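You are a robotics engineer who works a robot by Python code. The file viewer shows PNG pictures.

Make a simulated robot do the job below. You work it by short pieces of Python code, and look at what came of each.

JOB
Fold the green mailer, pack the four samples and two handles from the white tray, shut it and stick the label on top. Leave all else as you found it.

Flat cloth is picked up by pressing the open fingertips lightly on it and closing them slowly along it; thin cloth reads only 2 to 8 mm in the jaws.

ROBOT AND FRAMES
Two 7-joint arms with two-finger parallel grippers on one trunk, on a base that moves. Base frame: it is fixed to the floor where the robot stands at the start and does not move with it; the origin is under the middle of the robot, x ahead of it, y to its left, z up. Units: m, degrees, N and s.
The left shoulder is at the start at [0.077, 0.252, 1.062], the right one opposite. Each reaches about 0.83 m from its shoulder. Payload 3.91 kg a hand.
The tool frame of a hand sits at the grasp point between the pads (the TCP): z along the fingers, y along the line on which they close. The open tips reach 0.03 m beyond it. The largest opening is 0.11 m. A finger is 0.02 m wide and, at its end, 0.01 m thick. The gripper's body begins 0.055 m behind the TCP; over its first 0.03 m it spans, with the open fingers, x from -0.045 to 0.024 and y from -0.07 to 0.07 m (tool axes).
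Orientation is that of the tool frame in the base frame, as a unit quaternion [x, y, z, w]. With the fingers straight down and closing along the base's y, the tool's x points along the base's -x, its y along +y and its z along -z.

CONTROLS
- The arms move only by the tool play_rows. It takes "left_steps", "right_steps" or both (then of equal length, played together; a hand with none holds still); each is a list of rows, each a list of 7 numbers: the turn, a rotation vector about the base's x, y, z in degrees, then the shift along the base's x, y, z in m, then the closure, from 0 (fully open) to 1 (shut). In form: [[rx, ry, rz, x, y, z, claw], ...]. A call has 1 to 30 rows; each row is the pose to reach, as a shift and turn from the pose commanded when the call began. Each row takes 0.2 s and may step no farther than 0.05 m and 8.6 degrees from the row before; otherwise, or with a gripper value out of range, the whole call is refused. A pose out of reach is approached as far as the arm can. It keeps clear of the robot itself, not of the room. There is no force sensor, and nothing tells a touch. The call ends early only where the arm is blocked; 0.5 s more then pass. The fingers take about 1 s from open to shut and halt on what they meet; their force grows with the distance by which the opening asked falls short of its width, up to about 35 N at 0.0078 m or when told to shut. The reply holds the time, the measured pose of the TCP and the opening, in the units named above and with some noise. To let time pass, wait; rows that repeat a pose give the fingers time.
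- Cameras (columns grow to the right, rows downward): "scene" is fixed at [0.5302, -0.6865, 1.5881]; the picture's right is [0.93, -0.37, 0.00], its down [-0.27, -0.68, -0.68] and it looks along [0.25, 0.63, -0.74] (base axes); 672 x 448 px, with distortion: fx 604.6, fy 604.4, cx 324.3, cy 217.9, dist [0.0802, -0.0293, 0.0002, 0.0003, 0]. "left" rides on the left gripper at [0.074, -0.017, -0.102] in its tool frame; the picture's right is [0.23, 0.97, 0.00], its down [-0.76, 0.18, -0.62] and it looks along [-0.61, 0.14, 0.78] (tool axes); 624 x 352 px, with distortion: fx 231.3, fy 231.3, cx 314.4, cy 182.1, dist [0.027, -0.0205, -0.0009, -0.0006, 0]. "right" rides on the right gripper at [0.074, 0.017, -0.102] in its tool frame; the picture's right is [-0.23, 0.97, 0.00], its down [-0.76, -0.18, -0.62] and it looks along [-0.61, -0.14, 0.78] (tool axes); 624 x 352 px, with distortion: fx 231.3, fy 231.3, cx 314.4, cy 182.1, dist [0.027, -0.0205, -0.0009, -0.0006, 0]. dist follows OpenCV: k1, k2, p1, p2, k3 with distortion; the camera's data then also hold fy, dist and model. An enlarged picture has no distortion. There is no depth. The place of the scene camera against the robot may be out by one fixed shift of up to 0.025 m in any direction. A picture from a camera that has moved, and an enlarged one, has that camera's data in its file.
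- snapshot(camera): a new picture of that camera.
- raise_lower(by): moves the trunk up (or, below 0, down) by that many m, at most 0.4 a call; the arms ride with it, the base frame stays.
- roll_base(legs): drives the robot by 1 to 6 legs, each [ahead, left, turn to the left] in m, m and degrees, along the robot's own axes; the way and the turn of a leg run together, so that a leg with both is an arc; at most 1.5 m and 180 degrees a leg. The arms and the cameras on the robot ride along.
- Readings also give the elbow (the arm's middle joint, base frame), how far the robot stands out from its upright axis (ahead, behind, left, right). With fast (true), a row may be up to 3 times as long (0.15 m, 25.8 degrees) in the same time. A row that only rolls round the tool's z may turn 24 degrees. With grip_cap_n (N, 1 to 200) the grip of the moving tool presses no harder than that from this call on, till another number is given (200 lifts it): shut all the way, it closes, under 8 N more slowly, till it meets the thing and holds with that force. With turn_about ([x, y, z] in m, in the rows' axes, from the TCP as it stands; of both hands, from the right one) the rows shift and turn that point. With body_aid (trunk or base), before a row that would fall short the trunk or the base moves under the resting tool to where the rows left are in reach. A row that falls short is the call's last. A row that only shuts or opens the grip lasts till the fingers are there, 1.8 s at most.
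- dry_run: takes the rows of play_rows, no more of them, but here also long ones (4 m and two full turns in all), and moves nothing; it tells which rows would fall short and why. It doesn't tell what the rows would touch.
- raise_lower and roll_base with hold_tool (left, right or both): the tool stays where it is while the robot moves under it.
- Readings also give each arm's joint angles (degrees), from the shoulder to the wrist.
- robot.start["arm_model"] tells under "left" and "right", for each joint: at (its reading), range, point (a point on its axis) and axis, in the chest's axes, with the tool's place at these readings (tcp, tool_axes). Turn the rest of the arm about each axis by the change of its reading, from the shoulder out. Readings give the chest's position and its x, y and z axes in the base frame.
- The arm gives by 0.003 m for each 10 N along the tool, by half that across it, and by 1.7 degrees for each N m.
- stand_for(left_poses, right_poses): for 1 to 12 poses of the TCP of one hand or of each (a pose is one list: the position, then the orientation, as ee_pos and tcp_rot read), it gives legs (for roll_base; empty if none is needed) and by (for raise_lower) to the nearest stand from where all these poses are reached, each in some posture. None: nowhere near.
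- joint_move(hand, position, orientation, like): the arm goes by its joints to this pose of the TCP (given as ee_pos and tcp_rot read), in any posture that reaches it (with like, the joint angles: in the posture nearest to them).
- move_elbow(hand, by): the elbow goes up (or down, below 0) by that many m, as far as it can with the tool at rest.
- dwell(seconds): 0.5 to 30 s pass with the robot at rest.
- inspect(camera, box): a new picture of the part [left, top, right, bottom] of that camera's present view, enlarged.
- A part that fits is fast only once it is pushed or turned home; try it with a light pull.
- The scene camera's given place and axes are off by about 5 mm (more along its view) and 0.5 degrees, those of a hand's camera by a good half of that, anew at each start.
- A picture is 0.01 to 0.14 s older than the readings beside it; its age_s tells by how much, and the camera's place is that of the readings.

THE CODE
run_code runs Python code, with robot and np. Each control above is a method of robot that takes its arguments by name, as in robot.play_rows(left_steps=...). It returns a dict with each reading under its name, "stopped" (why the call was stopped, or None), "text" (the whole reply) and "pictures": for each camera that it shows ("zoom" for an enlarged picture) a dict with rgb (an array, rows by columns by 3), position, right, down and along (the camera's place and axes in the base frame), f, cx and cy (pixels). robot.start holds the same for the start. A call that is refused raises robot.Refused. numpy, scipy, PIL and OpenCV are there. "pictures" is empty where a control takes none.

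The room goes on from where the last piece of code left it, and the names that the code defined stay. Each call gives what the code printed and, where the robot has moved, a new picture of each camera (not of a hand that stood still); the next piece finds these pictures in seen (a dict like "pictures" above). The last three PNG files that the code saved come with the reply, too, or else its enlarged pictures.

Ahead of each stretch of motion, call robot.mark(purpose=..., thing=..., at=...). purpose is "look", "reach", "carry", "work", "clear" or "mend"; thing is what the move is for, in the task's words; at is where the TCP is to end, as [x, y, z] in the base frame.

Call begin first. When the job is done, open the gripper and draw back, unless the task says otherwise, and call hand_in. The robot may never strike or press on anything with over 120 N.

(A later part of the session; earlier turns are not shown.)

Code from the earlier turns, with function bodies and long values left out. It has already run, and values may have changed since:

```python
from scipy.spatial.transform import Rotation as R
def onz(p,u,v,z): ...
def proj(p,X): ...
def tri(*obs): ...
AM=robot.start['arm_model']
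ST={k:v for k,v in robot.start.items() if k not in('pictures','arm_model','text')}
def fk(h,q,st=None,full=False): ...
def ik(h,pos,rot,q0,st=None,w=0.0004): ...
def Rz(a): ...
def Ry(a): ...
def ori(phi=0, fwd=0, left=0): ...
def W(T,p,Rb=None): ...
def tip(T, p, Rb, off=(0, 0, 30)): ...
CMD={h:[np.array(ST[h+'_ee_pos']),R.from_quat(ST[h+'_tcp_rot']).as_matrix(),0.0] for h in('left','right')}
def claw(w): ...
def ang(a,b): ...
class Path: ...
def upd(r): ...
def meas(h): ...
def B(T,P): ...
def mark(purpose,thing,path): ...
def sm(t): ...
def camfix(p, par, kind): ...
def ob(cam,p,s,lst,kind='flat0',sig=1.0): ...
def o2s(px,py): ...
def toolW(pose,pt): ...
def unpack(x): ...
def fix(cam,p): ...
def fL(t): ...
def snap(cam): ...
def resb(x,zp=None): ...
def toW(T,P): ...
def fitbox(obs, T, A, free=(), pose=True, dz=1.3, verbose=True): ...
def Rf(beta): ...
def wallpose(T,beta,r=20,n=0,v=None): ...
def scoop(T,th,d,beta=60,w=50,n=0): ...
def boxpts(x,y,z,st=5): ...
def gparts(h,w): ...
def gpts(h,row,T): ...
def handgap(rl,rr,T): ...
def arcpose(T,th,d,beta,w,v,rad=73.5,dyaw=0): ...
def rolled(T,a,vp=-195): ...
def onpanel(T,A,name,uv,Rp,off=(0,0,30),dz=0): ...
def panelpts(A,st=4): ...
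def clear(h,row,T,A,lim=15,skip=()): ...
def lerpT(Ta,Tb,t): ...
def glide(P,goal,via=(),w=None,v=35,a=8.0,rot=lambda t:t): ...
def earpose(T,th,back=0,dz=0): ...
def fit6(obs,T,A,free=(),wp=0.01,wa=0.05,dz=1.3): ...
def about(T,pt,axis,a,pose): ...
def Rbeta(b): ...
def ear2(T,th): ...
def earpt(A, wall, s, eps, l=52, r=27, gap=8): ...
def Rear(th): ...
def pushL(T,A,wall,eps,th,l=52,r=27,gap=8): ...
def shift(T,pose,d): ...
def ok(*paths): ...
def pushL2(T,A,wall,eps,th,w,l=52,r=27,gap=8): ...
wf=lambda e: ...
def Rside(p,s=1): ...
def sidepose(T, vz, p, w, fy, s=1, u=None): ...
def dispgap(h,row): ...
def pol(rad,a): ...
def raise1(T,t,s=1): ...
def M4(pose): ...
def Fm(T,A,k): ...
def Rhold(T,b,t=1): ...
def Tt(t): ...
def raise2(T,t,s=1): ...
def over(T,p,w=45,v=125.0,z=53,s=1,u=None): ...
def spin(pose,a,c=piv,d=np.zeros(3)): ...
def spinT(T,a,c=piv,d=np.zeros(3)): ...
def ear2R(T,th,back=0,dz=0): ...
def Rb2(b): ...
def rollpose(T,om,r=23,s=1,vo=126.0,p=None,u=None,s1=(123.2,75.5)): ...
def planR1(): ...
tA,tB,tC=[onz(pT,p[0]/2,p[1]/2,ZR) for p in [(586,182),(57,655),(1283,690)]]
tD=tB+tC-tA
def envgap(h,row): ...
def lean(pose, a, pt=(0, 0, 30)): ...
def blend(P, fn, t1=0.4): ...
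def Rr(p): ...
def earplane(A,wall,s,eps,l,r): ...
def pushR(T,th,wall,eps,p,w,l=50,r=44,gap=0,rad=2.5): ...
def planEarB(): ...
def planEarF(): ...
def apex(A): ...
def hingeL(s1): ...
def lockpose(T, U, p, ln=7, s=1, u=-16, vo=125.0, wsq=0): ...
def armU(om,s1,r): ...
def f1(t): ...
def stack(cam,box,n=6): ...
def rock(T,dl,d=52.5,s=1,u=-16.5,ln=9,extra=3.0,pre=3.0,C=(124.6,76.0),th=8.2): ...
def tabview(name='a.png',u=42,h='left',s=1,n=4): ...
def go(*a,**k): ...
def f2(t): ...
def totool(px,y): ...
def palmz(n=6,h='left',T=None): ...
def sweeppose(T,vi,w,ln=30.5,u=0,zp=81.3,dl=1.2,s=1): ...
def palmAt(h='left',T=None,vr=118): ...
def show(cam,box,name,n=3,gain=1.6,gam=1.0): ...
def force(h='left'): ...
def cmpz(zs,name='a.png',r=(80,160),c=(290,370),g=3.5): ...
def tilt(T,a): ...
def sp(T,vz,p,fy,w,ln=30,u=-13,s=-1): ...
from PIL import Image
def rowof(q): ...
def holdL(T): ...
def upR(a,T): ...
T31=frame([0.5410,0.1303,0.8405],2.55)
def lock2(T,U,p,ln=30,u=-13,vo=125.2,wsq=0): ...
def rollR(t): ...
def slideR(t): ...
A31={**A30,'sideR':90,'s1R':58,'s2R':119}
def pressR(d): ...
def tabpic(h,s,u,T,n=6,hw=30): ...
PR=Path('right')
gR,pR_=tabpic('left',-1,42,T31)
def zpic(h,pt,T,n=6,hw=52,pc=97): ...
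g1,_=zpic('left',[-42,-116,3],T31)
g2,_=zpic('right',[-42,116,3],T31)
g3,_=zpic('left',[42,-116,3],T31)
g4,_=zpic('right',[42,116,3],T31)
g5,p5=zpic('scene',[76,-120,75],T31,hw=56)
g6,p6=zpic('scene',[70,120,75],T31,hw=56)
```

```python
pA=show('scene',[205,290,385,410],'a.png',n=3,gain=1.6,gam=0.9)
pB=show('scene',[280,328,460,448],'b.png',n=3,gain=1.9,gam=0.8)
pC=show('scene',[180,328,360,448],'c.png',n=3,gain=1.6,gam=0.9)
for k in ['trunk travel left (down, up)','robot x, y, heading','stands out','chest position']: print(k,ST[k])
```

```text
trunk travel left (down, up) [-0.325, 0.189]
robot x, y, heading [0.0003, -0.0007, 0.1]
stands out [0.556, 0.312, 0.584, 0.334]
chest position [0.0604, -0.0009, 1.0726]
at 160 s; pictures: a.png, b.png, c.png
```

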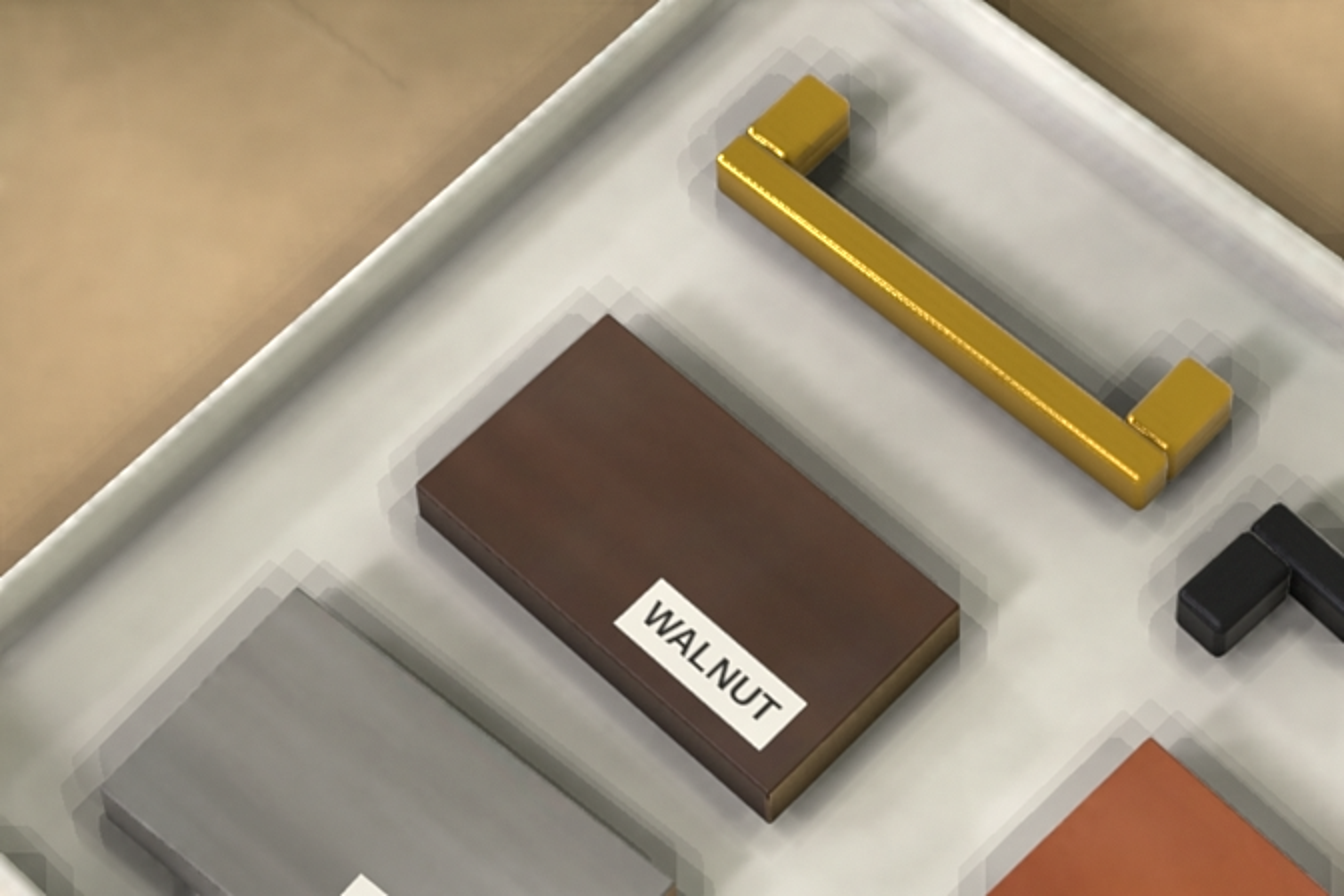

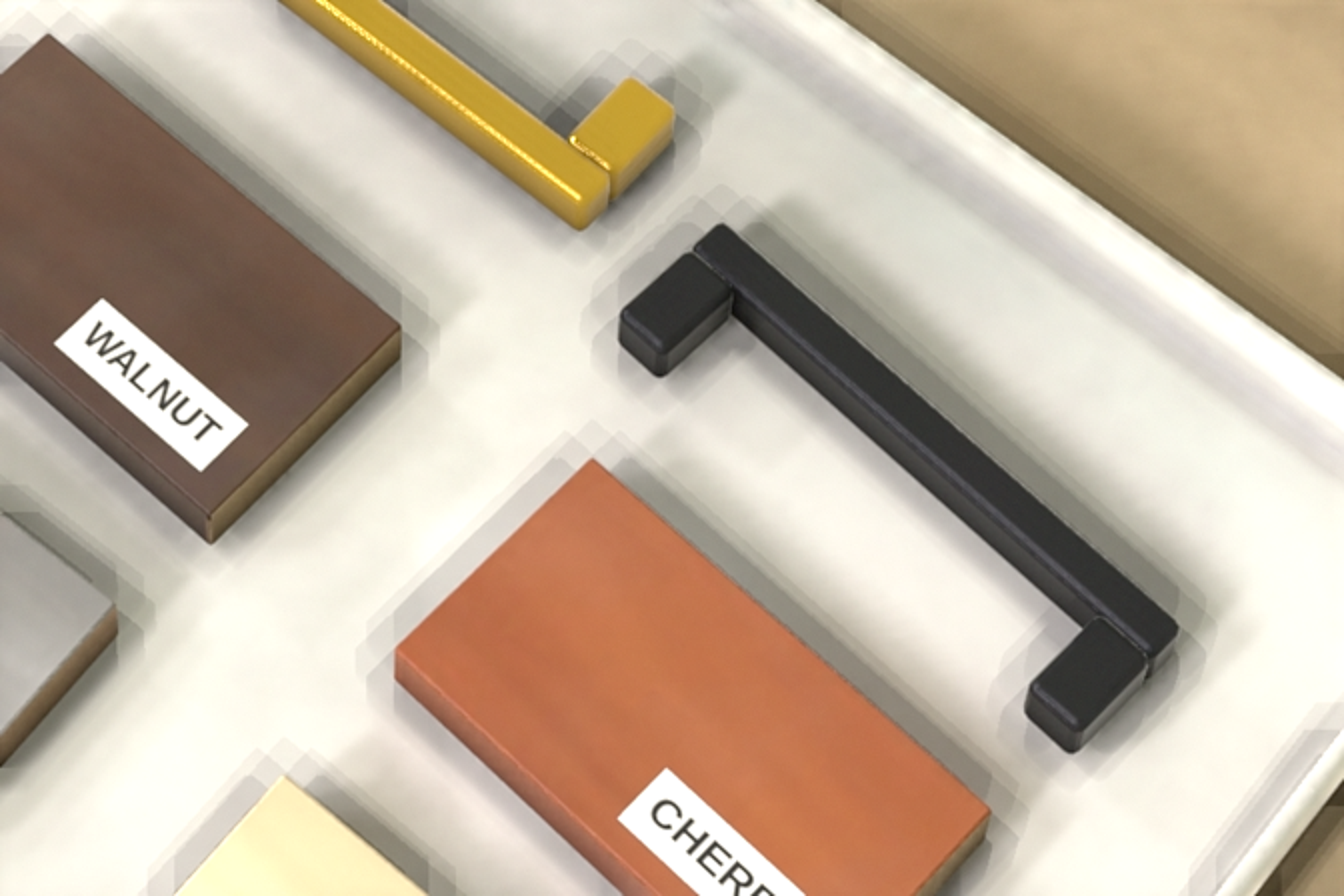

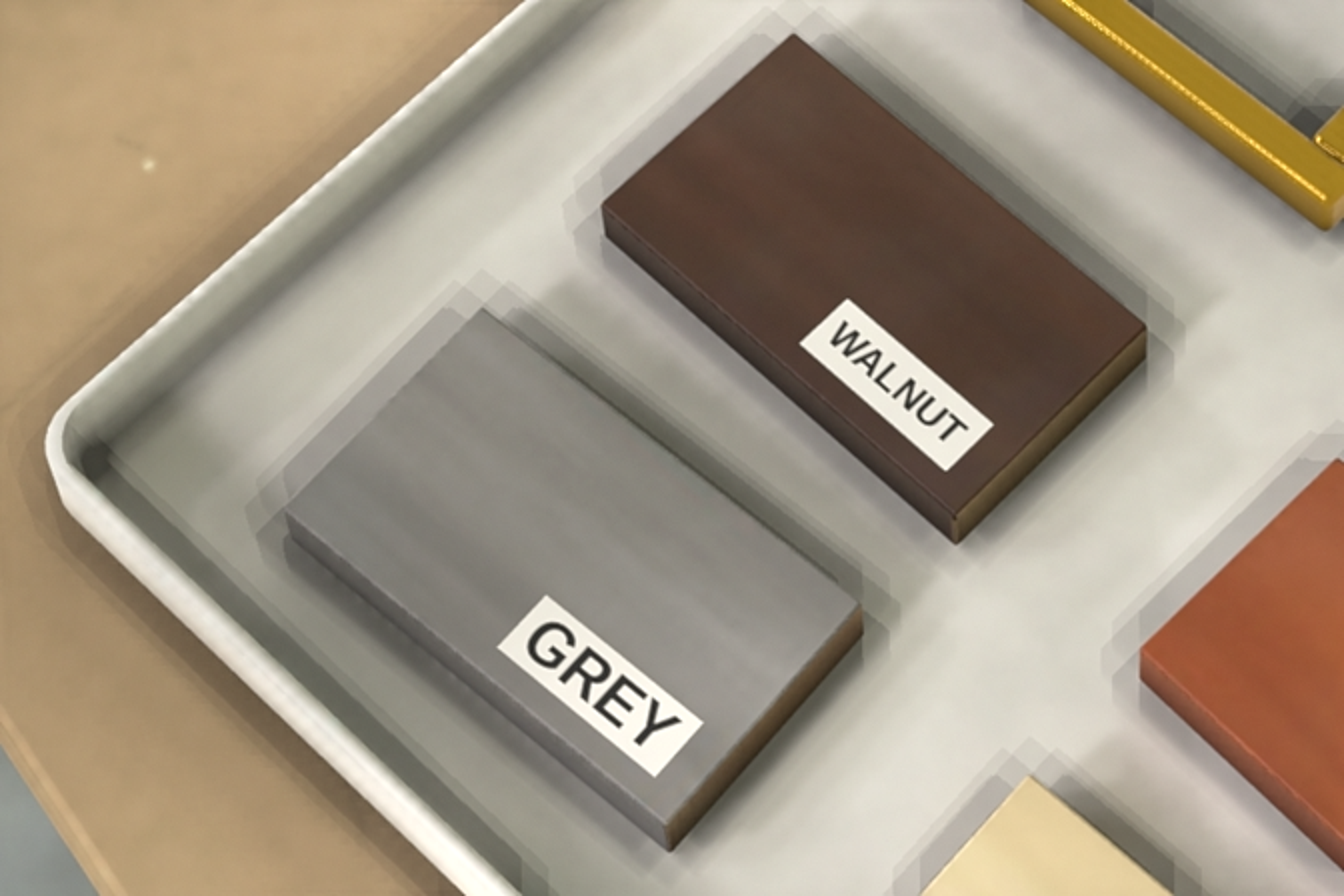

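```python
def oz(p,px,z,s=2): return onz(p,(px[0]+.5)/s-.5,(px[1]+.5)/s-.5,z)
ZF=0.8405+0.003
def height(p,top,bot,zb=ZF):
    b=oz(p,bot,zb); hs=np.arange(0,0.03,0.0001)
    e=[np.linalg.norm(proj(p,(b+[0,0,h])[None])[0]-((np.array(top)+.5)/2-.5)) for h in hs]; return hs[np.argmin(e)]*1000,min(e)
print('walnut h',height(pA,(417,486),(420,516)),height(pA,(769,794),(770,824)),height(pA,(960,607),(960,636)))
print('grey h',height(pC,(668,824),(670,852)),height(pC,(862,605),(862,633)))
print('gold h',height(pA,(717,157),(718,192)),height(pA,(1138,479),(1140,511)))
print('black h',height(pB,(1074,722),(1073,754)),height(pB,(660,343),(660,378)))
def rect(p,pts,z):
    P=np.array([oz(p,q,z) for q in pts]); print(P[:,:2].round(4).tolist(),'sides',[round(np.linalg.norm(P[i]-P[(i+1)%len(P)])*1000,1) for i in range(len(P))],'az',[round(np.degrees(np.arctan2(*(P[(i+1)%len(P)]-P[i])[1::-1])),1) for i in range(len(P))]); return P
zt=ZF+0.012
Pw=rect(pA,[(609,314),(960,607),(769,794),(417,486)],zt)
Pg=rect(pC,[(484,309),(862,605),(668,824),(286,512)],zt)
Pc=rect(pB,[(395,650),(593,458),(992,812)],zt)
Pb=rect(pB,[(178,895),(284,777),(424,895)],zt)
Pgo=rect(pA,[(808,73),(1236,390),(1138,481),(715,157)],ZF+0.013)
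Pbl=rect(pB,[(722,222),(1181,626),(1074,724),(617,311)],ZF+0.013)
print('bar w',np.linalg.norm(oz(pA,(747,130),ZF+.013)-oz(pA,(715,157),ZF+.013))*1000,'leg w',np.linalg.norm(oz(pA,(808,73),ZF+.013)-oz(pA,(852,103),ZF+.013))*1000)
print(tA,tB,tC,tD)
```

```text
walnut h (np.float64(10.700000000000001), np.float64(0.8026742452446072)) (np.float64(11.4), np.float64(0.21767357760977857)) (np.float64(10.6), np.float64(0.2623961176615335))
grey h (np.float64(11.2), np.float64(1.3126579572686272)) (np.float64(10.700000000000001), np.float64(1.17012642638056))
gold h (np.float64(12.100000000000001), np.float64(0.43604453624782624)) (np.float64(11.4), np.float64(2.1802841990341615))
black h (np.float64(11.799999999999999), np.float64(3.7524320494712886)) (np.float64(12.700000000000001), np.float64(1.811505336398636))
[[0.6474, -0.2321], [0.6848, -0.3132], [0.6402, -0.3337], [0.6026, -0.2531]] sides [np.float64(89.3), np.float64(49.1), np.float64(88.9), np.float64(49.5)] az [np.float64(-65.3), np.float64(-155.4), np.float64(115.0), np.float64(25.1)]
[[0.5765, -0.2649], [0.6195, -0.343], [0.5766, -0.3666], [0.5332, -0.2892]] sides [np.float64(89.2), np.float64(49.0), np.float64(88.7), np.float64(49.7)] az [np.float64(-61.2), np.float64(-151.2), np.float64(119.3), np.float64(29.4)]
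[[0.6603, -0.3684], [0.7059, -0.3491], [0.7406, -0.4317]] sides [np.float64(49.5), np.float64(89.5), np.float64(102.2)] az [np.float64(22.9), np.float64(-67.2), np.float64(141.8)]
[[0.6113, -0.3936], [0.6347, -0.3818], [0.6484, -0.4088]] sides [np.float64(26.2), np.float64(30.3), np.float64(40.1)] az [np.float64(26.8), np.float64(-63.0), np.float64(157.7)]
[[0.702, -0.1959], [0.7492, -0.2922], [0.7245, -0.3026], [0.6782, -0.2074]] sides [np.float64(107.2), np.float64(26.8), np.float64(105.9), np.float64(26.5)] az [np.float64(-63.9), np.float64(-157.0), np.float64(115.9), np.float64(25.7)]
[[0.7465, -0.3163], [0.7852, -0.4155], [0.7601, -0.4238], [0.7214, -0.3253]] sides [np.float64(106.5), np.float64(26.5), np.float64(105.8), np.float64(26.7)] az [np.float64(-68.7), np.float64(-161.6), np.float64(111.4), np.float64(19.8)]
bar w 8.6945694236803 leg w 11.191478479220784
[ 0.7157 -0.1642  0.875 ] [ 0.495  -0.2739  0.875 ] [ 0.8418 -0.4287  0.875 ] [ 0.6212 -0.5384  0.875 ]
at 160 s; pictures: none, as the robot has not moved
```

```python
IT={'grey':([0.5765,-0.316],29.0),'walnut':([0.6438,-0.283],24.9),'beige':([0.633,-0.4326],26.9),'cherry':([0.7005,-0.400],22.9),'gold':([0.7051,-0.2532],26.0),'black':([0.762,-0.3674],21.3)}
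def gpose(c,az,ztip,tl=0):
    Rm=Rz(az)@ori(90,tl,0); return np.array([c[0],c[1],ztip])-Rm@[0,0,0.03],Rm
def q7(p): return [float(x) for x in np.r_[p[0],R.from_matrix(p[1]).as_quat()]]
for k,(c,az) in IT.items():
    g=gpose(c,az,ZF+0.002); print(k,robot.stand_for(right_poses=[q7(g)])['text'][:200])
allp=[q7(gpose(c,az,ZF+0.002)) for c,az in IT.values()]+[q7(tip(T31,p,ori(90))) for p in([18,50,5],[18,-50,5],[-42,-20,5],[18,50,100],[0,-130,110])]
print(robot.stand_for(right_poses=allp)['text'])
```

```text
grey legs: []
by: 0.0
walnut legs: [[0.075, 0.0, 0.0]]
by: 0.0
beige legs: [[0.075, 0.0, 0.0]]
by: 0.0
cherry legs: [[0.15, 0.0, 0.0]]
by: 0.0
gold legs: [[0.15, 0.0, 0.0]]
by: 0.0
black legs: [[0.225, 0.0, 0.0]]
by: 0.0
legs: [[0.225, 0.075, 0.0]]
by: 0.0
at 160 s; pictures: scene
```

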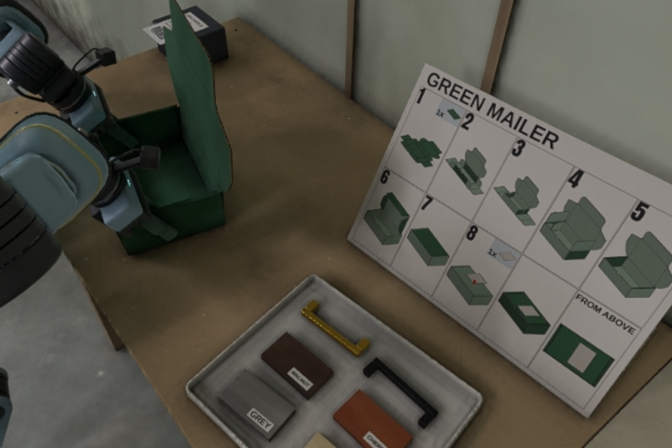

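```python
print({k:v for k,v in robot.start.items() if k in('stands out','left_ee_pos','right_ee_pos','left_elbow','chest position','chest axes','left_joint angles')})
print(robot.start['text'][:1500])
print(ST['chest axes'], ST['left_elbow'],ST['right_elbow'])
p,r,P,A=fk('right',ST['right_joint angles'],full=True); print(P.round(3))
```

```text
{'left_ee_pos': [0.4447, 0.2418, 1.0194], 'left_joint angles': [122.3, 49.4, -63.1, 114.7, -78.0, 114.3, -112.1], 'left_elbow': [0.3144, 0.4869, 1.0734], 'right_ee_pos': [0.3458, -0.1166, 1.0702], 'stands out': [0.493, 0.311, 0.563, 0.462], 'chest position': [0.0596, -0.0004, 1.0724], 'chest axes': [[0.8457, 0.0, -0.5337], [0.0, 1.0, 0.0], [0.5337, 0.0, 0.8457]]}
t: 0.0
left_ee_pos: [0.4447, 0.2418, 1.0194]
left_tcp_rot: [0.001, 1.0, 0.0, 0.001]
left_grip_width: 0.1099
left_joint angles: [122.3, 49.4, -63.1, 114.7, -78.0, 114.3, -112.1]
left_elbow: [0.3144, 0.4869, 1.0734]
right_ee_pos: [0.3458, -0.1166, 1.0702]
right_tcp_rot: [0.0, 1.0, -0.001, -0.001]
right_grip_width: 0.1098
right_joint angles: [129.6, 28.5, -58.1, 122.6, -63.4, 115.2, -77.9]
right_elbow: [0.3769, -0.389, 1.1176]
trunk travel left (down, up): [-0.325, 0.189]
robot x, y, heading: [0.0003, -0.0007, 0.1]
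stands out: [0.493, 0.311, 0.563, 0.462]
chest position: [0.0596, -0.0004, 1.0724]
chest axes: [[0.8457, 0.0, -0.5337], [0.0, 1.0, 0.0], [0.5337, 0.0, 0.8457]]
[[0.8456, 0.0, -0.5338], [0.0, 1.0, -0.0001], [0.5338, 0.0001, 0.8456]] [0.2769, 0.5176, 1.069] [0.3843, -0.2647, 1.1974]
[[ 0.077 -0.183  1.062]
 [ 0.077 -0.253  1.062]
 [ 0.166 -0.265  1.106]
 [ 0.382 -0.266  1.198]
 [ 0.417 -0.177  1.16 ]
 [ 0.431  0.005  1.059]
 [ 0.458  0.006  1.011]]
at 160 s; pictures: none, as the robot has not moved
```

```python
def stAt(x,y,hd):
    Rm=Rz(hd); return {'chest position':Rm@np.array([0.060,0,1.0725])+[x,y,0],'chest axes':(Rm@np.array(robot.start['chest axes']).T).T}
A33={**A31,'sideR':90,'s1R':90,'s2R':90,'s1L':90,'s2L':90,'back':85,'front':84.6,'lid':0,'tuck':0,'wingL':0,'wingR':0}
def wingpose(T,A,s,el=55,sd=(112,48),cam=1):
    # pinch a wing at lid distance sd[0], depth sd[1]; fingers come in at el degrees above the wing's depth axis
    e=np.radians(el); z=np.array([-np.sin(e),-s*np.cos(e),0]); x=cam*np.array([np.cos(e),-s*np.sin(e),0]); y=np.cross(z,x)
    return onpanel(T,A,'wing'+('L' if s>0 else 'R'),(152+sd[0],s*(112.5+sd[1])),np.c_[x,y,z],off=(0,0,18))
def margin(h,q):
    lo,hi=np.array(AM[h]['range']).T; return np.minimum(q-lo,hi-q)
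def test(st,verbose=False):
    out={}
    q=np.array([140,8,-107,79,-70,80,-28.])
    for k,(c,az) in IT.items():
        g=gpose(c,az,ZF+0.002); qq,e,a=ik('right',*g,q,st); out[k]=(e*1000,qq)
    for k,p in {'A':[18,50,5],'B':[18,-50,5],'Aup':[18,50,100],'front':[-42,-20,5]}.items():
        qq,e,a=ik('right',*tip(T31,p,ori(90)),q,st); out[k]=(e*1000,qq)
    for h,s in(('left',1),('right',-1)):
        qq=np.array(ST[h+'_joint angles']) if h=='left' else q
        for wg,ld in((0,0),(45,0),(95,0),(92,50)):
            qq,e,a=ik(h,*wingpose(T31,{**A33,'wingL':wg,'wingR':wg,'lid':ld},s),qq,st); out[h[0]+str((wg,ld))]=(e*1000+a,qq)
    if verbose:
        for k,(e,qq) in out.items(): print(k,round(e,1),qq.round(0))
    return {k:round(e) for k,(e,qq) in out.items() if e>0.7},min(v[1][3] for v in out.values()).round(0)
for c in [(0.08,0.01,16),(0.12,0.02,16),(0.14,0.0,8),(0.15,0,0),(0.15,0.03,10)]: print(c,test(stAt(*c)))
test(stAt(0.12,0.02,12),True)
```

```text
(0.08, 0.01, 16) ({'l(92, 50)': 23, 'r(92, 50)': 4}, np.float64(59.0))
(0.12, 0.02, 16) ({'l(92, 50)': 55, 'r(92, 50)': 22}, np.float64(74.0))
(0.14, 0.0, 8) ({'l(92, 50)': 107}, np.float64(80.0))
(0.15, 0, 0) ({'l(92, 50)': 142}, np.float64(72.0))
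(0.15, 0.03, 10) ({'l(92, 50)': 93, 'r(92, 50)': 21}, np.float64(83.0))
grey 0.0 [118.  89. -85. 126. -90.  91. -70.]
walnut 0.0 [126.  76. -93. 113. -89.  90. -66.]
beige 0.0 [117.  91. -84. 103. -90.  90. -93.]
cherry 0.0 [125.  78. -93.  91. -89.  90. -88.]
gold 0.0 [128.  65. -97. 100. -88.  88. -69.]
black 0.0 [127.  66. -97.  77. -87.  88. -88.]
A 0.0 [131.   2. -99.  89. -81.  82.   5.]
B 0.0 [131.  19. -99. 107. -84.  81.   6.]
Aup 0.0 [140.   2. -94.  86. -72.  88.   2.]
front 0.0 [132.  13. -99. 112. -84.  81.  18.]
l(0, 0) 0.0 [130.  40. -79.  80. -55.  91. -52.]
l(45, 0) 0.0 [129.  51. -73. 111. -79.  78.   9.]
l(95, 0) 0.0 [143.  37. -85. 120. -97.  92.  79.]
l(92, 50) 70.4 [ 153.    6. -141.  144. -164.  106.  150.]
r(0, 0) 0.0 [130.  51. -77. 104. -61.  77. -24.]
r(45, 0) 0.0 [132.  50. -73. 125. -89.  81.  44.]
r(95, 0) 0.0 [150.  27. -90. 120. -91.  97. 106.]
r(92, 50) 10.7 [ 160.  -15. -122.  144. -117.  115.  171.]
at 160 s; pictures: none, as the robot has not moved
```

```python
def test2(st):
    out={}
    q=np.array([128,60,-97,80,-87,88,-70.])
    for k,(c,az) in IT.items():
        for dz in (0,0.09):
            g=gpose(c,az,ZF+0.002+dz); qq,e,a=ik('right',*g,q,st); out[k+str(dz)]=(e*1000,qq)
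    for k,p in {'A':[18,50,5],'Aup':[18,50,100]}.items():
        qq,e,a=ik('right',*tip(T31,p,ori(90)),np.array([131,2,-99,89,-81,82,5.]),st); out[k]=(e*1000,qq)
    return {k:(round(e),round(qq[3])) for k,(e,qq) in out.items() if e>0.7 or qq[3]<50},round(out['A'][1][1])
for c in [(0,0,0),(0,0,10),(0,0,16),(0.04,0,10),(0.04,0.005,16),(0.06,0.005,12),(0.08,0,0),(0.1,0,0)]: print(c,test2(stAt(*c)))
```

```text
(0, 0, 0) ({'cherry0': (0, 19), 'cherry0.09': (4, 11), 'gold0': (0, 35), 'gold0.09': (0, 28), 'black0': (37, 11), 'black0.09': (42, 11), 'A': (17, 39), 'Aup': (21, 37)}, -23)
(0, 0, 10) ({'cherry0.09': (0, 47), 'black0': (9, 11), 'black0.09': (14, 11), 'Aup': (0, 47)}, -9)
(0, 0, 16) ({'black0': (0, 28), 'black0.09': (0, 14)}, 2)
(0.04, 0, 10) ({'black0': (0, 43), 'black0.09': (0, 39)}, -6)
(0.04, 0.005, 16) ({}, 5)
(0.06, 0.005, 12) ({}, -1)
(0.08, 0, 0) ({'black0': (0, 44), 'black0.09': (0, 39)}, -20)
(0.1, 0, 0) ({}, -19)
at 160 s; pictures: none, as the robot has not moved
```

```python
st=stAt(0.04,0.005,16)
for el in (55,70,85):
  for cam in (1,-1):
    for h,s in(('left',1),('right',-1)):
        best=None
        for q7_ in (-150,-60,30,120):
            qq=np.array([130,40,-79,80,-55,91,q7_*1.]); res_=[]
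            for wg,ld in((0,0),(30,0),(60,0),(95,0),(92,25),(92,47)):
                qq,e,a=ik(h,*wingpose(T31,{**A33,'wingL':wg,'wingR':wg,'lid':ld},s,el=el,cam=cam),qq,st); res_.append((e*1000+a,qq.copy()))
            jump=max(np.abs(res_[i+1][1]-res_[i][1]).max() for i in range(5))
            sc=sum(r_[0] for r_ in res_)+(jump>90)*100
            if best is None or sc<best[0]-0.1: best=(sc,res_)
        print(el,cam,h,[round(r_[0]) for r_ in best[1]],best[1][0][1].round(0),best[1][-1][1].round(0))
for camside in (1,-1):
    z=Rz(16)@Ry(8)@[1,0,0]; x=Rz(16)@[0,camside,0]; Rm=np.c_[x,np.cross(z,x),z]
    for q0 in ([100,60,-80,110,-20,15,0],[100,60,-80,110,-20,15,150],[100,60,-80,110,-20,15,-150]):
        qq,e,a=ik('left',np.array([0.61,0.502,0.917]),Rm,np.array(q0,float),st); print('label',camside,round(e*1000+a,1),qq.round(0))
```

```text
55 1 left [0, 0, 0, 0, 0, 6] [136.  15. -95.  37. -45.  98. -75.] [ 170.    6. -147.  141. -164.   79.  154.]
55 1 right [0, 0, 0, 0, 0, 0] [131.  49. -80.  88. -61.  80. -33.] [ 155.    7. -126.  141. -135.  112.  150.]
55 -1 left [0, 0, 13, 91, 0, 0] [136.  15. -96.  37. -45.  97. 105.] [110.  41. -90. 141.   2. -88.  89.]
55 -1 right [102, 0, 0, 0, 0, 0] [  99.   29.  -23.  107.  -90.  115. -172.] [ 158.    5. -128.  141. -133.  109.  -27.]
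70 1 left [0, 0, 0, 0, 0, 0] [ 140.   11. -100.   36.  -54.  100.  -73.] [ 129.   40.  -96.  138. -151.   83.   94.]
70 1 right [0, 0, 0, 0, 0, 0] [139.  41. -88.  83. -64.  90. -31.] [ 151.   19. -113.  140. -128.  104.  135.]
70 -1 left [0, 0, 1, 82, 103, 0] [ 140.   11. -100.   36.  -53.  100.  107.] [ 135.   39. -103.  138.   30.  -81.   98.]
70 -1 right [99, 0, 0, 0, 0, 0] [ 110.   32.  -40.  103.  -87.  115. -172.] [ 152.   19. -115.  140. -127.  103.  -44.]
85 1 left [0, 0, 0, 0, 0, 0] [ 143.    5. -105.   36.  -62.  103.  -72.] [ 131.   39.  -90.  131. -128.   82.   84.]
85 1 right [0, 0, 0, 0, 0, 0] [146.  33. -98.  77. -65.  97. -31.] [ 147.   27. -103.  136. -116.   98.  122.]
85 -1 left [208, 102, 0, 0, 0, 0] [ 121.   20.  -59.   99.  -85.  115. -172.] [ 132.   39.  -91.  131. -127.   81.  -95.]
85 -1 right [101, 0, 0, 0, 0, 0] [ 121.   33.  -58.   99.  -83.  115. -172.] [ 148.   27. -103.  136. -116.   97.  -57.]
label 1 0.0 [ 94.  57. -74. 104.  -9. -45.  -2.]
label 1 0.0 [110.  58. -94. 104. -11. -47.  10.]
label 1 0.0 [ 58.  27. -12. 104.   6. -44. -66.]
label -1 2.3 [  64.  -17.   29.  104. -164.   53. -130.]
label -1 0.0 [ 60.  34. -19. 104.   4. -43. 125.]
label -1 0.0 [ 126.   56. -116.  104.  -13.  -49. -157.]
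at 160 s; pictures: none, as the robot has not moved
```

```python
def gpose(c,az,ztip):
    Rm=Rz(az)@ori(-90); return np.array([c[0],c[1],ztip])-Rm@[0,0,0.03],Rm
def track(P,q0=None,st=None):
    q=np.array(ST[P.h+'_joint angles'] if q0 is None else q0,float); out=[]
    for rr in P.rows:
        q,e,a=ik(P.h,rr[0],rr[1],q,st); out.append((round(e*1000+a,1),q.round(0)))
    return out
def minclear(P,T,A,lim=25,skip=()):
    out={}
    for i,rr in enumerate(P.rows):
        for k,v in clear(P.h,rr,T,A,lim,skip).items():
            if k not in out or v<out[k][0]: out[k]=(v,i)
    e=[envgap(P.h,rr) for rr in P.rows]
    return out,{k:float(min(x[k] for x in e)) for k in e[0]}
PR=Path('right'); PL=Path('left')
g=gpose(*IT['grey'],ZF+0.07)
PR.to(shift(T31,CMD['right'][:2],[-8,0,33]),n=1)
glide(PR,g,via=[W(T31,[-42,-118,185]),W(T31,[-35,-300,160]),g[0]+[0,0,0.03]],w=60,v=42,a=8,rot=lambda t:sm(np.clip((t-0.12)/0.85,0,1)))
PL.to(CMD['left'][:2],w=26,n=1)
glide(PL,shift(T31,CMD['left'][:2],[-45,8,85]),via=[shift(T31,CMD['left'][:2],[-12,0,50])[0]],w=30,v=30)
print(len(PR.rows),len(PL.rows)); print(minclear(PR,T31,A33)); print(minclear(PL,T31,A33))
for rr,t in zip(PR.rows,track(PR)): print(B(T31,toolW(rr,(0,0,30))).round(0),round(110*(1-rr[2])),t)
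print(ok(PL,PR))
```

```text
12 5
({'fing/efR': (11.9, 0), 'fing/ebR': (20.3, 0), 'fing/sideR': (10.2, 0), 'fing/s1R': (8.9, 0), 'fing/s2R': (8.9, 0)}, {'tray': 41.0, 'card': 258.0, 'table': 55.1})
({'fing/base': (19.1, 0), 'fing/efL': (10.7, 0), 'fing/ebL': (12.0, 0), 'fing/sideL': (7.7, 0), 'fing/s1L': (7.9, 0), 'fing/s2L': (11.3, 2), 'body/front': (13.5, 0), 'body/efL': (14.8, 0), 'body/sideL': (11.7, 0), 'body/s1L': (11.7, 0), 'body/s2L': (11.7, 0)}, {'tray': 417.0, 'card': 417.0, 'table': 20.6})
[ -16. -121.   60.] 25 (np.float64(0.0), array([135.,  13., -99., 107.,  70., -82., -86.]))
[ -19. -133.   97.] 29 (np.float64(0.0), array([137.,  16., -94., 108.,  73., -86., -89.]))
[ -20. -167.  117.] 33 (np.float64(0.0), array([138.,  21., -92., 110.,  77., -87., -90.]))
[ -19. -207.  125.] 36 (np.float64(0.0), array([139.,  27., -92., 111.,  81., -89., -89.]))
[ -16. -243.  126.] 39 (np.float64(0.0), array([140.,  31., -92., 110.,  84., -90., -87.]))
[ -13. -276.  124.] 41 (np.float64(0.0), array([140.,  35., -92., 109.,  87., -90., -86.]))
[ -10. -307.  121.] 44 (np.float64(0.0), array([140.,  38., -93., 107.,  89., -91., -84.]))
[  -6. -337.  116.] 46 (np.float64(0.0), array([139.,  41., -93., 104.,  92., -92., -83.]))
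[  -2. -365.  111.] 48 (np.float64(0.0), array([139.,  44., -94., 100.,  94., -93., -82.]))
[   3. -393.  104.] 51 (np.float64(0.0), array([138.,  46., -95.,  96.,  96., -93., -81.]))
[   9. -421.   94.] 54 (np.float64(0.0), array([137.,  47., -96.,  91.,  98., -94., -81.]))
[  16. -447.   73.] 60 (np.float64(0.0), array([135.,  48., -97.,  86.,  98., -93., -81.]))
True
at 160 s; pictures: scene
```

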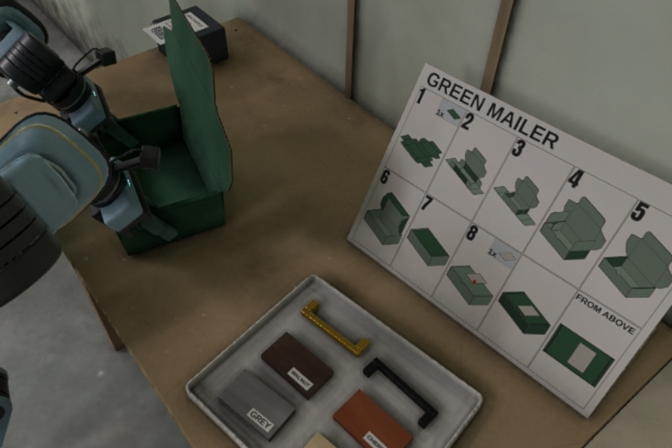

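```python
PR=Path('right')
PR.to(shift(T31,CMD['right'][:2],[-14,0,64]),n=2)
glide(PR,g,via=[W(T31,[-40,-125,165]),W(T31,[-30,-300,150]),g[0]+[0,0,0.025]],w=60,v=42,a=8,rot=lambda t:sm(np.clip((t-0.05)/0.93,0,1)))
print(len(PR.rows),minclear(PR,T31,A33),[B(T31,toolW(rr,(0,0,30))).round(0).tolist() for rr in PR.rows[:4]])
mark('reach','grey sample',PR)
r=go(PL,PR,grip_cap_n=200)
pr1=fix('right',snap('right')); Image.fromarray(np.clip(pr1['rgb']*1.4,0,255).astype(np.uint8)).resize((1248,704),Image.BICUBIC).save('r.png')
pz=show('scene',[70,90,280,270],'a.png',n=2,gain=2.0,gam=0.9)
```

```text
12 ({'fing/efR': (11.9, 0), 'fing/ebR': (19.4, 0), 'fing/sideR': (10.2, 0), 'fing/s1R': (8.9, 0), 'fing/s2R': (8.9, 0)}, {'tray': 41.0, 'card': 255.0, 'table': 54.1}) [[-15.0, -121.0, 59.0], [-22.0, -121.0, 91.0], [-22.0, -150.0, 114.0], [-20.0, -189.0, 119.0]]
left tcp(box) [-69.1 126.3 134.2] dev mm [-1.2  0.6 -2.3] deg [ 0.12 -0.02  0.25] w 30.0 q [ 134.   62.  -87.  134. -106.   88.   75.]
right tcp(box) [  16.8 -448.4  102.7] dev mm [ 1.2 -1.  -0.3] deg [ 0.22  0.54 -0.02] w 60.5 q [ 146.   46. -115.   85.  107.  -85.  -84.]
at 162 s; pictures: scene, right, left, r.png, a.png
```

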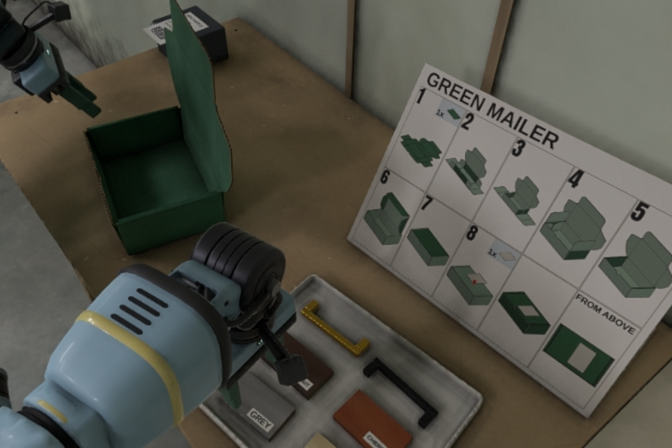

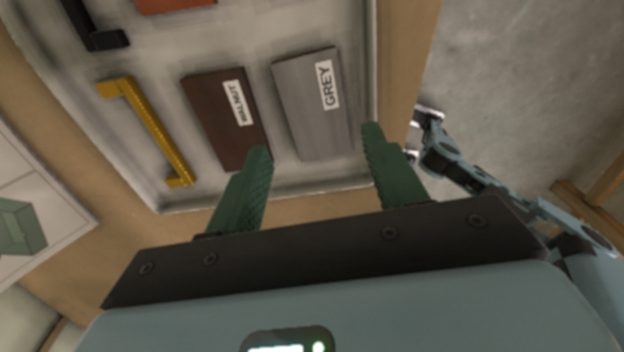

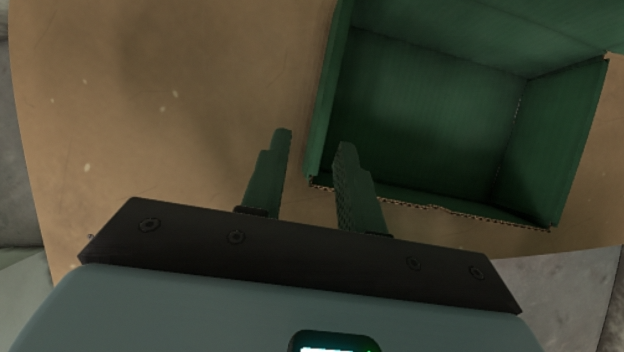

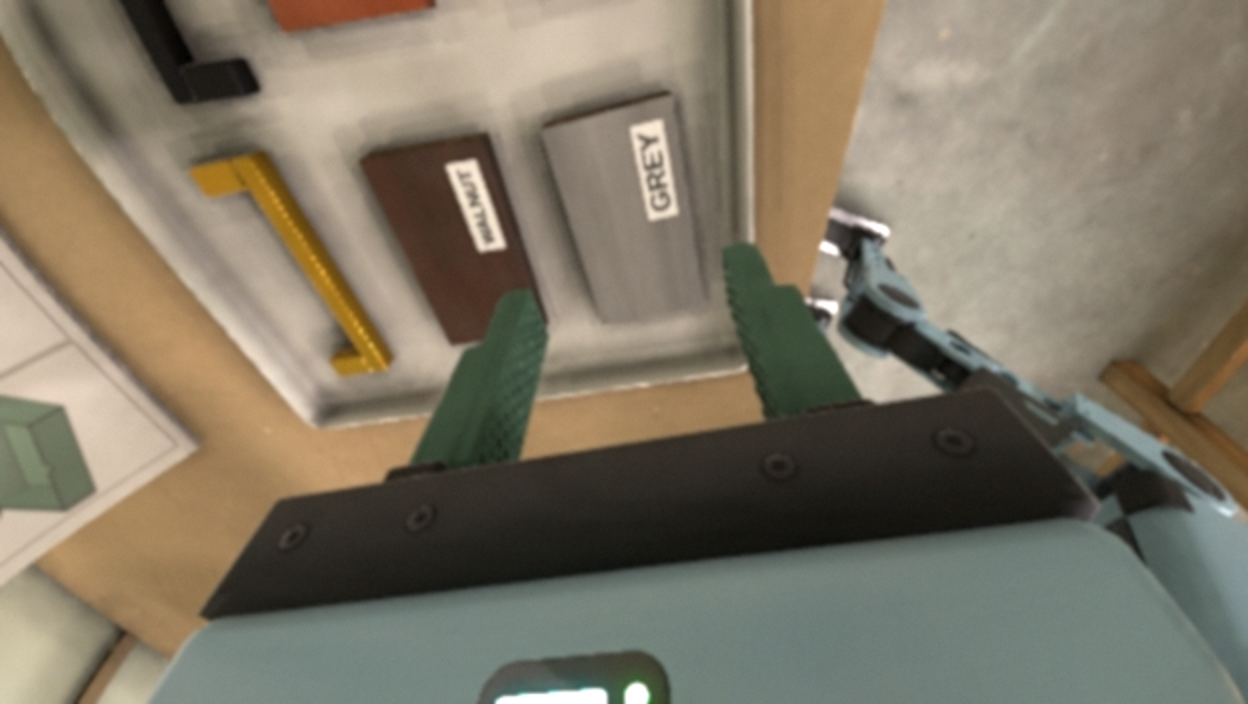

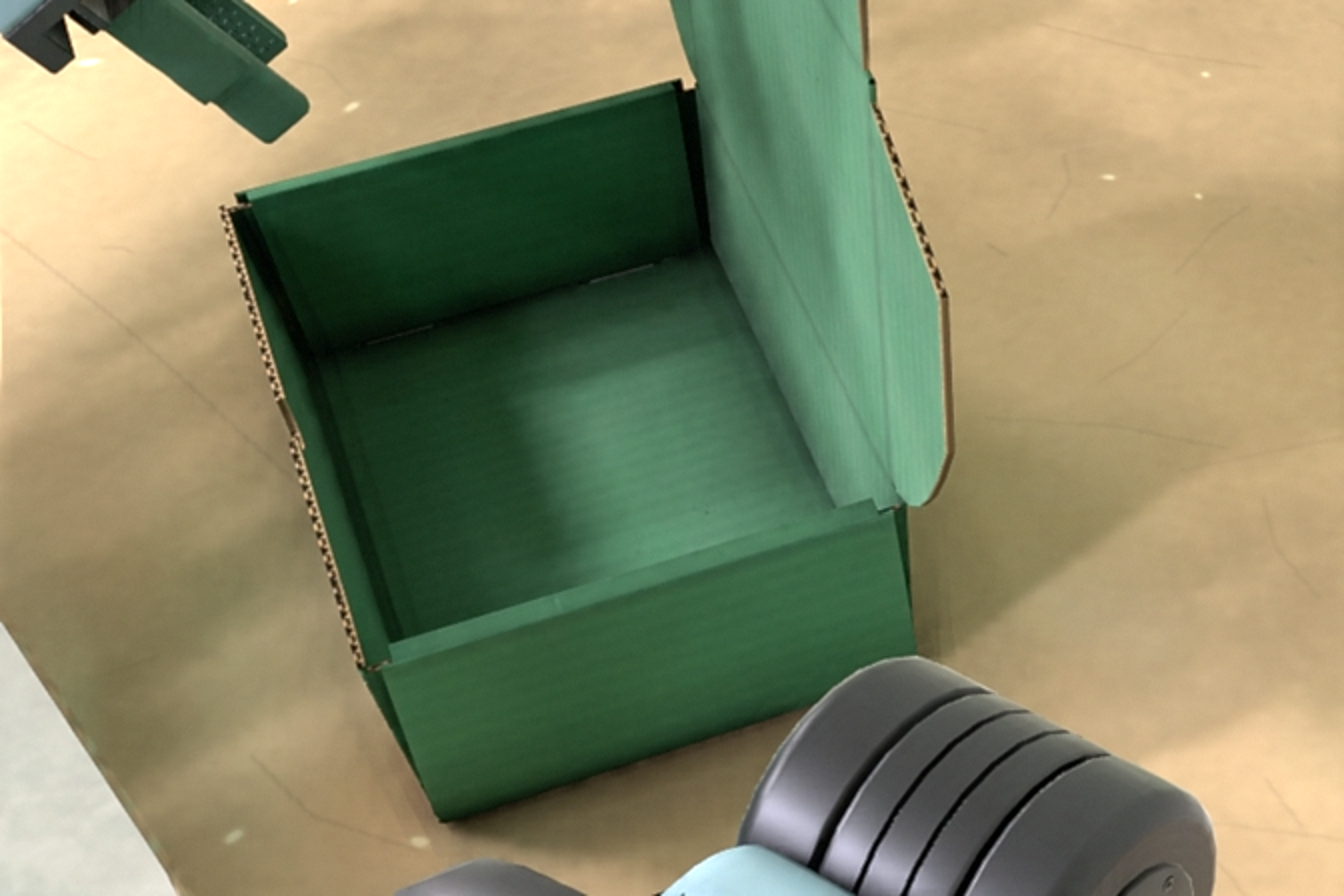

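```python
pl=fix('left',snap('left'))
obs=[(pz,2,[('front',(-152.5,120.5),(223,207),0),('front',(-152.5,-120.5),(361,667),0),('sideR',(-80.5,-123.5),(441,822),-1.3),('sideL',(80.5,197.5),(680,80),-1.3),('sideL',(-80.5,197.5),(235,193),-1.3),('wingR',(277,-176.5),(945,292),0),('wingR',(220,-176.5),(950,452),0),('sideR',(80.5,-197.5),(893,513),-1.3)]),
 (pl,1,[('front',(-152.5,-120.5),(549,231),0),('front',(-152.5,120.5),(310,185),0),('sideR',(80.5,-197.5),(608,60),0)])]
T34,A34=fitbox(obs,T31,A33,free=('front','back','lid'))
TB=T34
def rr_(p,px,s=2): return (p,(px[0]+.5)/s-.5,(px[1]+.5)/s-.5)
for nm,a,b in [('grey1',rr_(pC,(484,309)),rr_(pr1,(602,322))),('grey2',rr_(pC,(862,605)),rr_(pr1,(542,130))),('grey3',rr_(pC,(668,824)),rr_(pr1,(673,96))),('wal1',rr_(pA,(609,314)),rr_(pr1,(450,345))),('wal2',rr_(pA,(960,607)),rr_(pr1,(360,162))),('wal3',rr_(pA,(769,794)),rr_(pr1,(487,137))),('ch',rr_(pB,(593,458)),rr_(pr1,(284,32)))]:
    print(nm,tri(a,b),onz(*b,ZF+0.011).round(4),onz(*a,ZF+0.011).round(4))
```

```text
shift [0.5 0.1 0. ] yaw 2.36 {'front': np.float64(85.0), 'back': np.float64(86.3), 'lid': np.float64(-1.8)} res [-0.4 -1.4 -0.1 -1.2 -1.8  0.7  0.4 -2.1 -0.8 -0.6  0.5  2.5  0.  -0.4 -0.7 -1.5  3.7  1.4 -0.9  0.7  3.6 -2.9]
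grey1 (array([ 0.5775, -0.2564,  0.8394]), [0.0005220250957752266, 0.0005220250957752772]) [ 0.5791 -0.2666  0.8545] [ 0.5766 -0.2643  0.8545]
grey2 (array([ 0.6199, -0.3442,  0.858 ]), [0.0007520904845343548, 0.0007520904845344817]) [ 0.621  -0.3435  0.8545] [ 0.6196 -0.3425  0.8545]
grey3 (array([ 0.577 , -0.3672,  0.856 ]), [0.0006165380685707022, 0.000616538068570663]) [ 0.5774 -0.3674  0.8545] [ 0.5766 -0.3662  0.8545]
wal1 (array([ 0.6486, -0.2326,  0.8555]), [0.0012428562598536664, 0.0012428562598537567]) [ 0.65   -0.2323  0.8545] [ 0.6476 -0.2315  0.8545]
wal2 (array([ 0.6836, -0.316 ,  0.8617]), [0.00032683254598341076, 0.00032683254598346383]) [ 0.687  -0.3128  0.8545] [ 0.685  -0.3127  0.8545]
wal3 (array([ 0.6384, -0.3384,  0.8655]), [0.00013907501083497507, 0.0001390750108349172]) [ 0.6406 -0.3354  0.8545] [ 0.6404 -0.3332  0.8545]
ch (array([ 0.7048, -0.3512,  0.8608]), [0.00036538651509170257, 0.00036538651509170983]) [ 0.7087 -0.3496  0.8545] [ 0.7062 -0.3487  0.8545]
at 162 s; pictures: none, as the robot has not moved
```

```python
pz1=show('right',[160,30,400,180],'a.png',n=3,gain=1.5,gam=0.9)
pz2=show('right',[40,0,260,200],'b.png',n=3,gain=1.5,gam=0.9)
```

```text
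at 162 s; pictures: a.png, b.png
```

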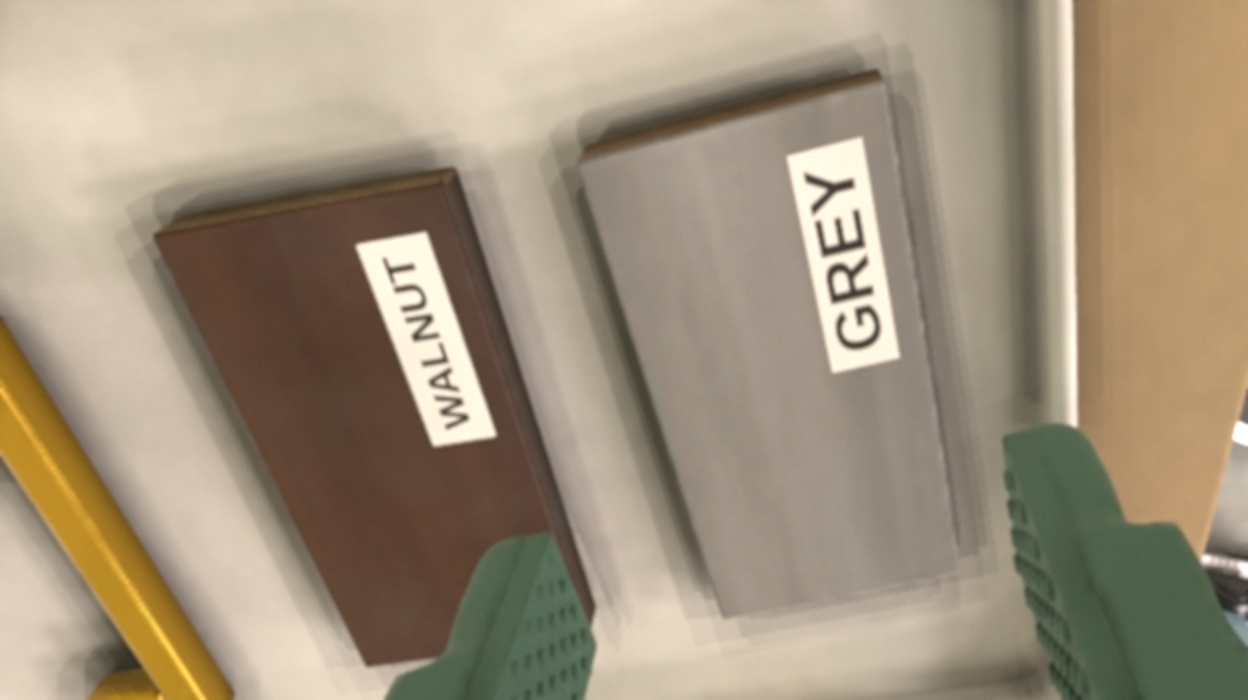

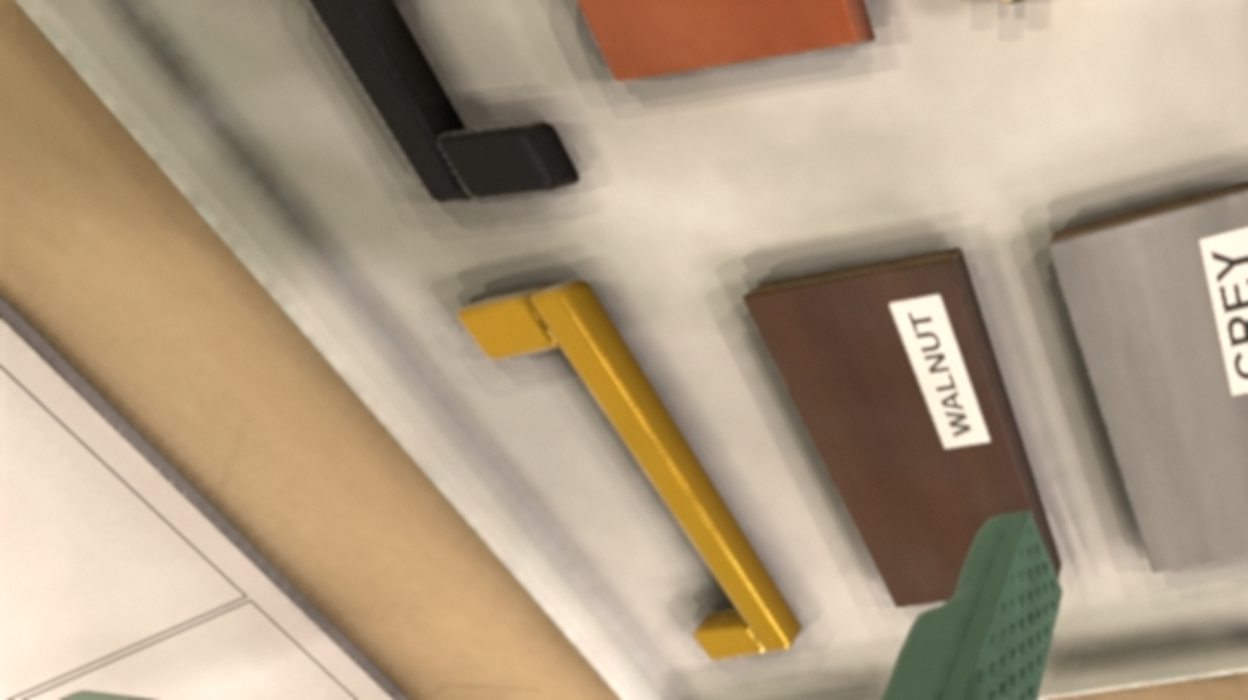

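```python
pairs=[((pC,(484,309)),(pz1,(724,617))),((pC,(862,605)),(pz1,(579,163))),((pC,(668,824)),(pz1,(882,81))),((pC,(286,512)),(pz1,(958,571))),((pA,(609,314)),(pz1,(367,665))),((pA,(960,607)),(pz1,(154,237))),((pA,(769,794)),(pz1,(441,180))),((pB,(593,458)),(pz2,(617,79))),((pC,(546,596)),(pz1,(833,373))),((pC,(704,722)),(pz1,(787,156))),((pC,(656,776)),(pz1,(863,137))),((pC,(497,646)),(pz1,(900,358)))]
for z in (0.851,0.853,0.855,0.857,0.859):
    a=np.array([oz(p[0][0],p[0][1],z) for p in pairs])[:,:2]; b=np.array([oz(p[1][0],p[1][1],z) for p in pairs])[:,:2]
    d=b-a; ac=a-a.mean(0); bc=b-b.mean(0); print(z,'shift',(d.mean(0)*1000).round(1),'scale',round(np.sqrt((bc**2).sum()/(ac**2).sum()),4),'rms',round((d-d.mean(0)).std()*1000,2))
```

```text
0.851 shift [ 1.2 -1.4] scale 1.0211 rms 1.0
0.853 shift [ 1.4 -1.1] scale 1.0134 rms 0.68
0.855 shift [ 1.5 -0.8] scale 1.0056 rms 0.39
0.857 shift [ 1.7 -0.6] scale 0.9978 rms 0.31
0.859 shift [ 1.9 -0.3] scale 0.99 rms 0.54
at 162 s; pictures: none, as the robot has not moved
```

```python
ZF=0.8453; zt=0.8564; dS=np.array([0.0014,-0.0006])
Pw=rect(pA,[(609,314),(960,607),(769,794),(417,486)],zt); Pg=rect(pC,[(484,309),(862,605),(668,824),(286,512)],zt); Pc=rect(pB,[(395,650),(593,458),(992,812)],zt); Pb=rect(pB,[(178,895),(284,777),(424,895)],zt)
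Pgo=rect(pA,[(808,73),(1236,390),(1138,481),(715,157)],zt+0.001); Pbl=rect(pB,[(722,222),(1181,626),(1074,724),(617,311)],zt+0.001)
e=lambda a:np.array([np.cos(np.radians(a)),np.sin(np.radians(a))])
IT={'grey':(Pg.mean(0)[:2]+dS,29.0),'walnut':(Pw.mean(0)[:2]+dS,24.9),'cherry':((Pc[0]+Pc[2])[:2]/2+dS,22.9),'beige':(Pb[1][:2]+0.0445*e(-63)-0.0246*e(27)+dS,26.9),'gold':((Pgo[2]+Pgo[3])[:2]/2+0.0042*e(26)+dS,26.0),'black':((Pbl[0]+Pbl[1])[:2]/2-0.0042*e(21.3)+dS,21.3)}
print(IT)
mark('reach','grey sample',CMD['right'][0])
r=robot.roll_base(legs=[[0.04,0.0,16]],hold_tool='right'); upd(r); print(r['text'])
print('R moved by',((meas('right')[0]-CMD['right'][0])*1000).round(1),ang(meas('right')[1],CMD['right'][1]))
```

```text
[[0.6473, -0.2327], [0.6846, -0.3137], [0.6401, -0.3341], [0.6025, -0.2537]] sides [np.float64(89.2), np.float64(49.0), np.float64(88.8), np.float64(49.5)] az [np.float64(-65.3), np.float64(-155.4), np.float64(115.0), np.float64(25.1)]
[[0.5764, -0.2654], [0.6194, -0.3434], [0.5765, -0.367], [0.5332, -0.2897]] sides [np.float64(89.0), np.float64(48.9), np.float64(88.6), np.float64(49.6)] az [np.float64(-61.2), np.float64(-151.2), np.float64(119.3), np.float64(29.4)]
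[[0.6601, -0.3688], [0.7057, -0.3495], [0.7403, -0.432]] sides [np.float64(49.5), np.float64(89.4), np.float64(102.1)] az [np.float64(22.9), np.float64(-67.2), np.float64(141.8)]
[[0.6112, -0.3939], [0.6345, -0.3822], [0.6482, -0.4091]] sides [np.float64(26.2), np.float64(30.3), np.float64(40.1)] az [np.float64(26.8), np.float64(-63.0), np.float64(157.7)]
[[0.7018, -0.1965], [0.7489, -0.2926], [0.7243, -0.3031], [0.678, -0.2079]] sides [np.float64(107.1), np.float64(26.8), np.float64(105.8), np.float64(26.4)] az [np.float64(-63.9), np.float64(-157.0), np.float64(115.9), np.float64(25.7)]
[[0.7463, -0.3167], [0.7849, -0.4158], [0.7598, -0.4242], [0.7212, -0.3258]] sides [np.float64(106.3), np.float64(26.4), np.float64(105.7), np.float64(26.6)] az [np.float64(-68.7), np.float64(-161.6), np.float64(111.4), np.float64(19.8)]
{'grey': (array([ 0.5778, -0.317 ]), 29.0), 'walnut': (array([ 0.645 , -0.2841]), 24.9), 'cherry': (array([ 0.7016, -0.401 ]), 22.9), 'beige': (array([ 0.6342, -0.4336]), 26.9), 'gold': (array([ 0.7063, -0.2543]), 26.0), 'black': (array([ 0.7631, -0.3684]), 21.3)}
t: 165.4
left_ee_pos: [0.4158, 0.3803, 0.9764]
left_tcp_rot: [0.953, 0.159, 0.255, -0.044]
left_grip_width: 0.03
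left_joint angles: [134.2, 62.2, -87.4, 134.4, -105.6, 87.8, 74.7]
left_elbow: [0.1354, 0.5863, 1.1047]
right_ee_pos: [0.5815, -0.3133, 0.9414]
right_tcp_rot: [0.864, -0.503, 0.0, -0.001]
right_grip_width: 0.0605
right_joint angles: [156.2, 81.6, -115.5, 110.6, 97.3, -96.0, -74.8]
right_elbow: [0.342, -0.506, 1.0963]
trunk travel left (down, up): [-0.328, 0.187]
robot x, y, heading: [0.0409, 0.0087, 16.2]
stands out: [0.496, 0.311, 0.596, 0.645]
chest position: [0.0969, 0.0228, 1.0766]
chest axes: [[0.813, 0.2381, -0.5313], [-0.2811, 0.9597, 0.0], [0.5099, 0.1494, 0.8472]]
R moved by [ 5.   2.7 -2.1] 0.5972338600474134
at 165 s; pictures: scene, right, left
```

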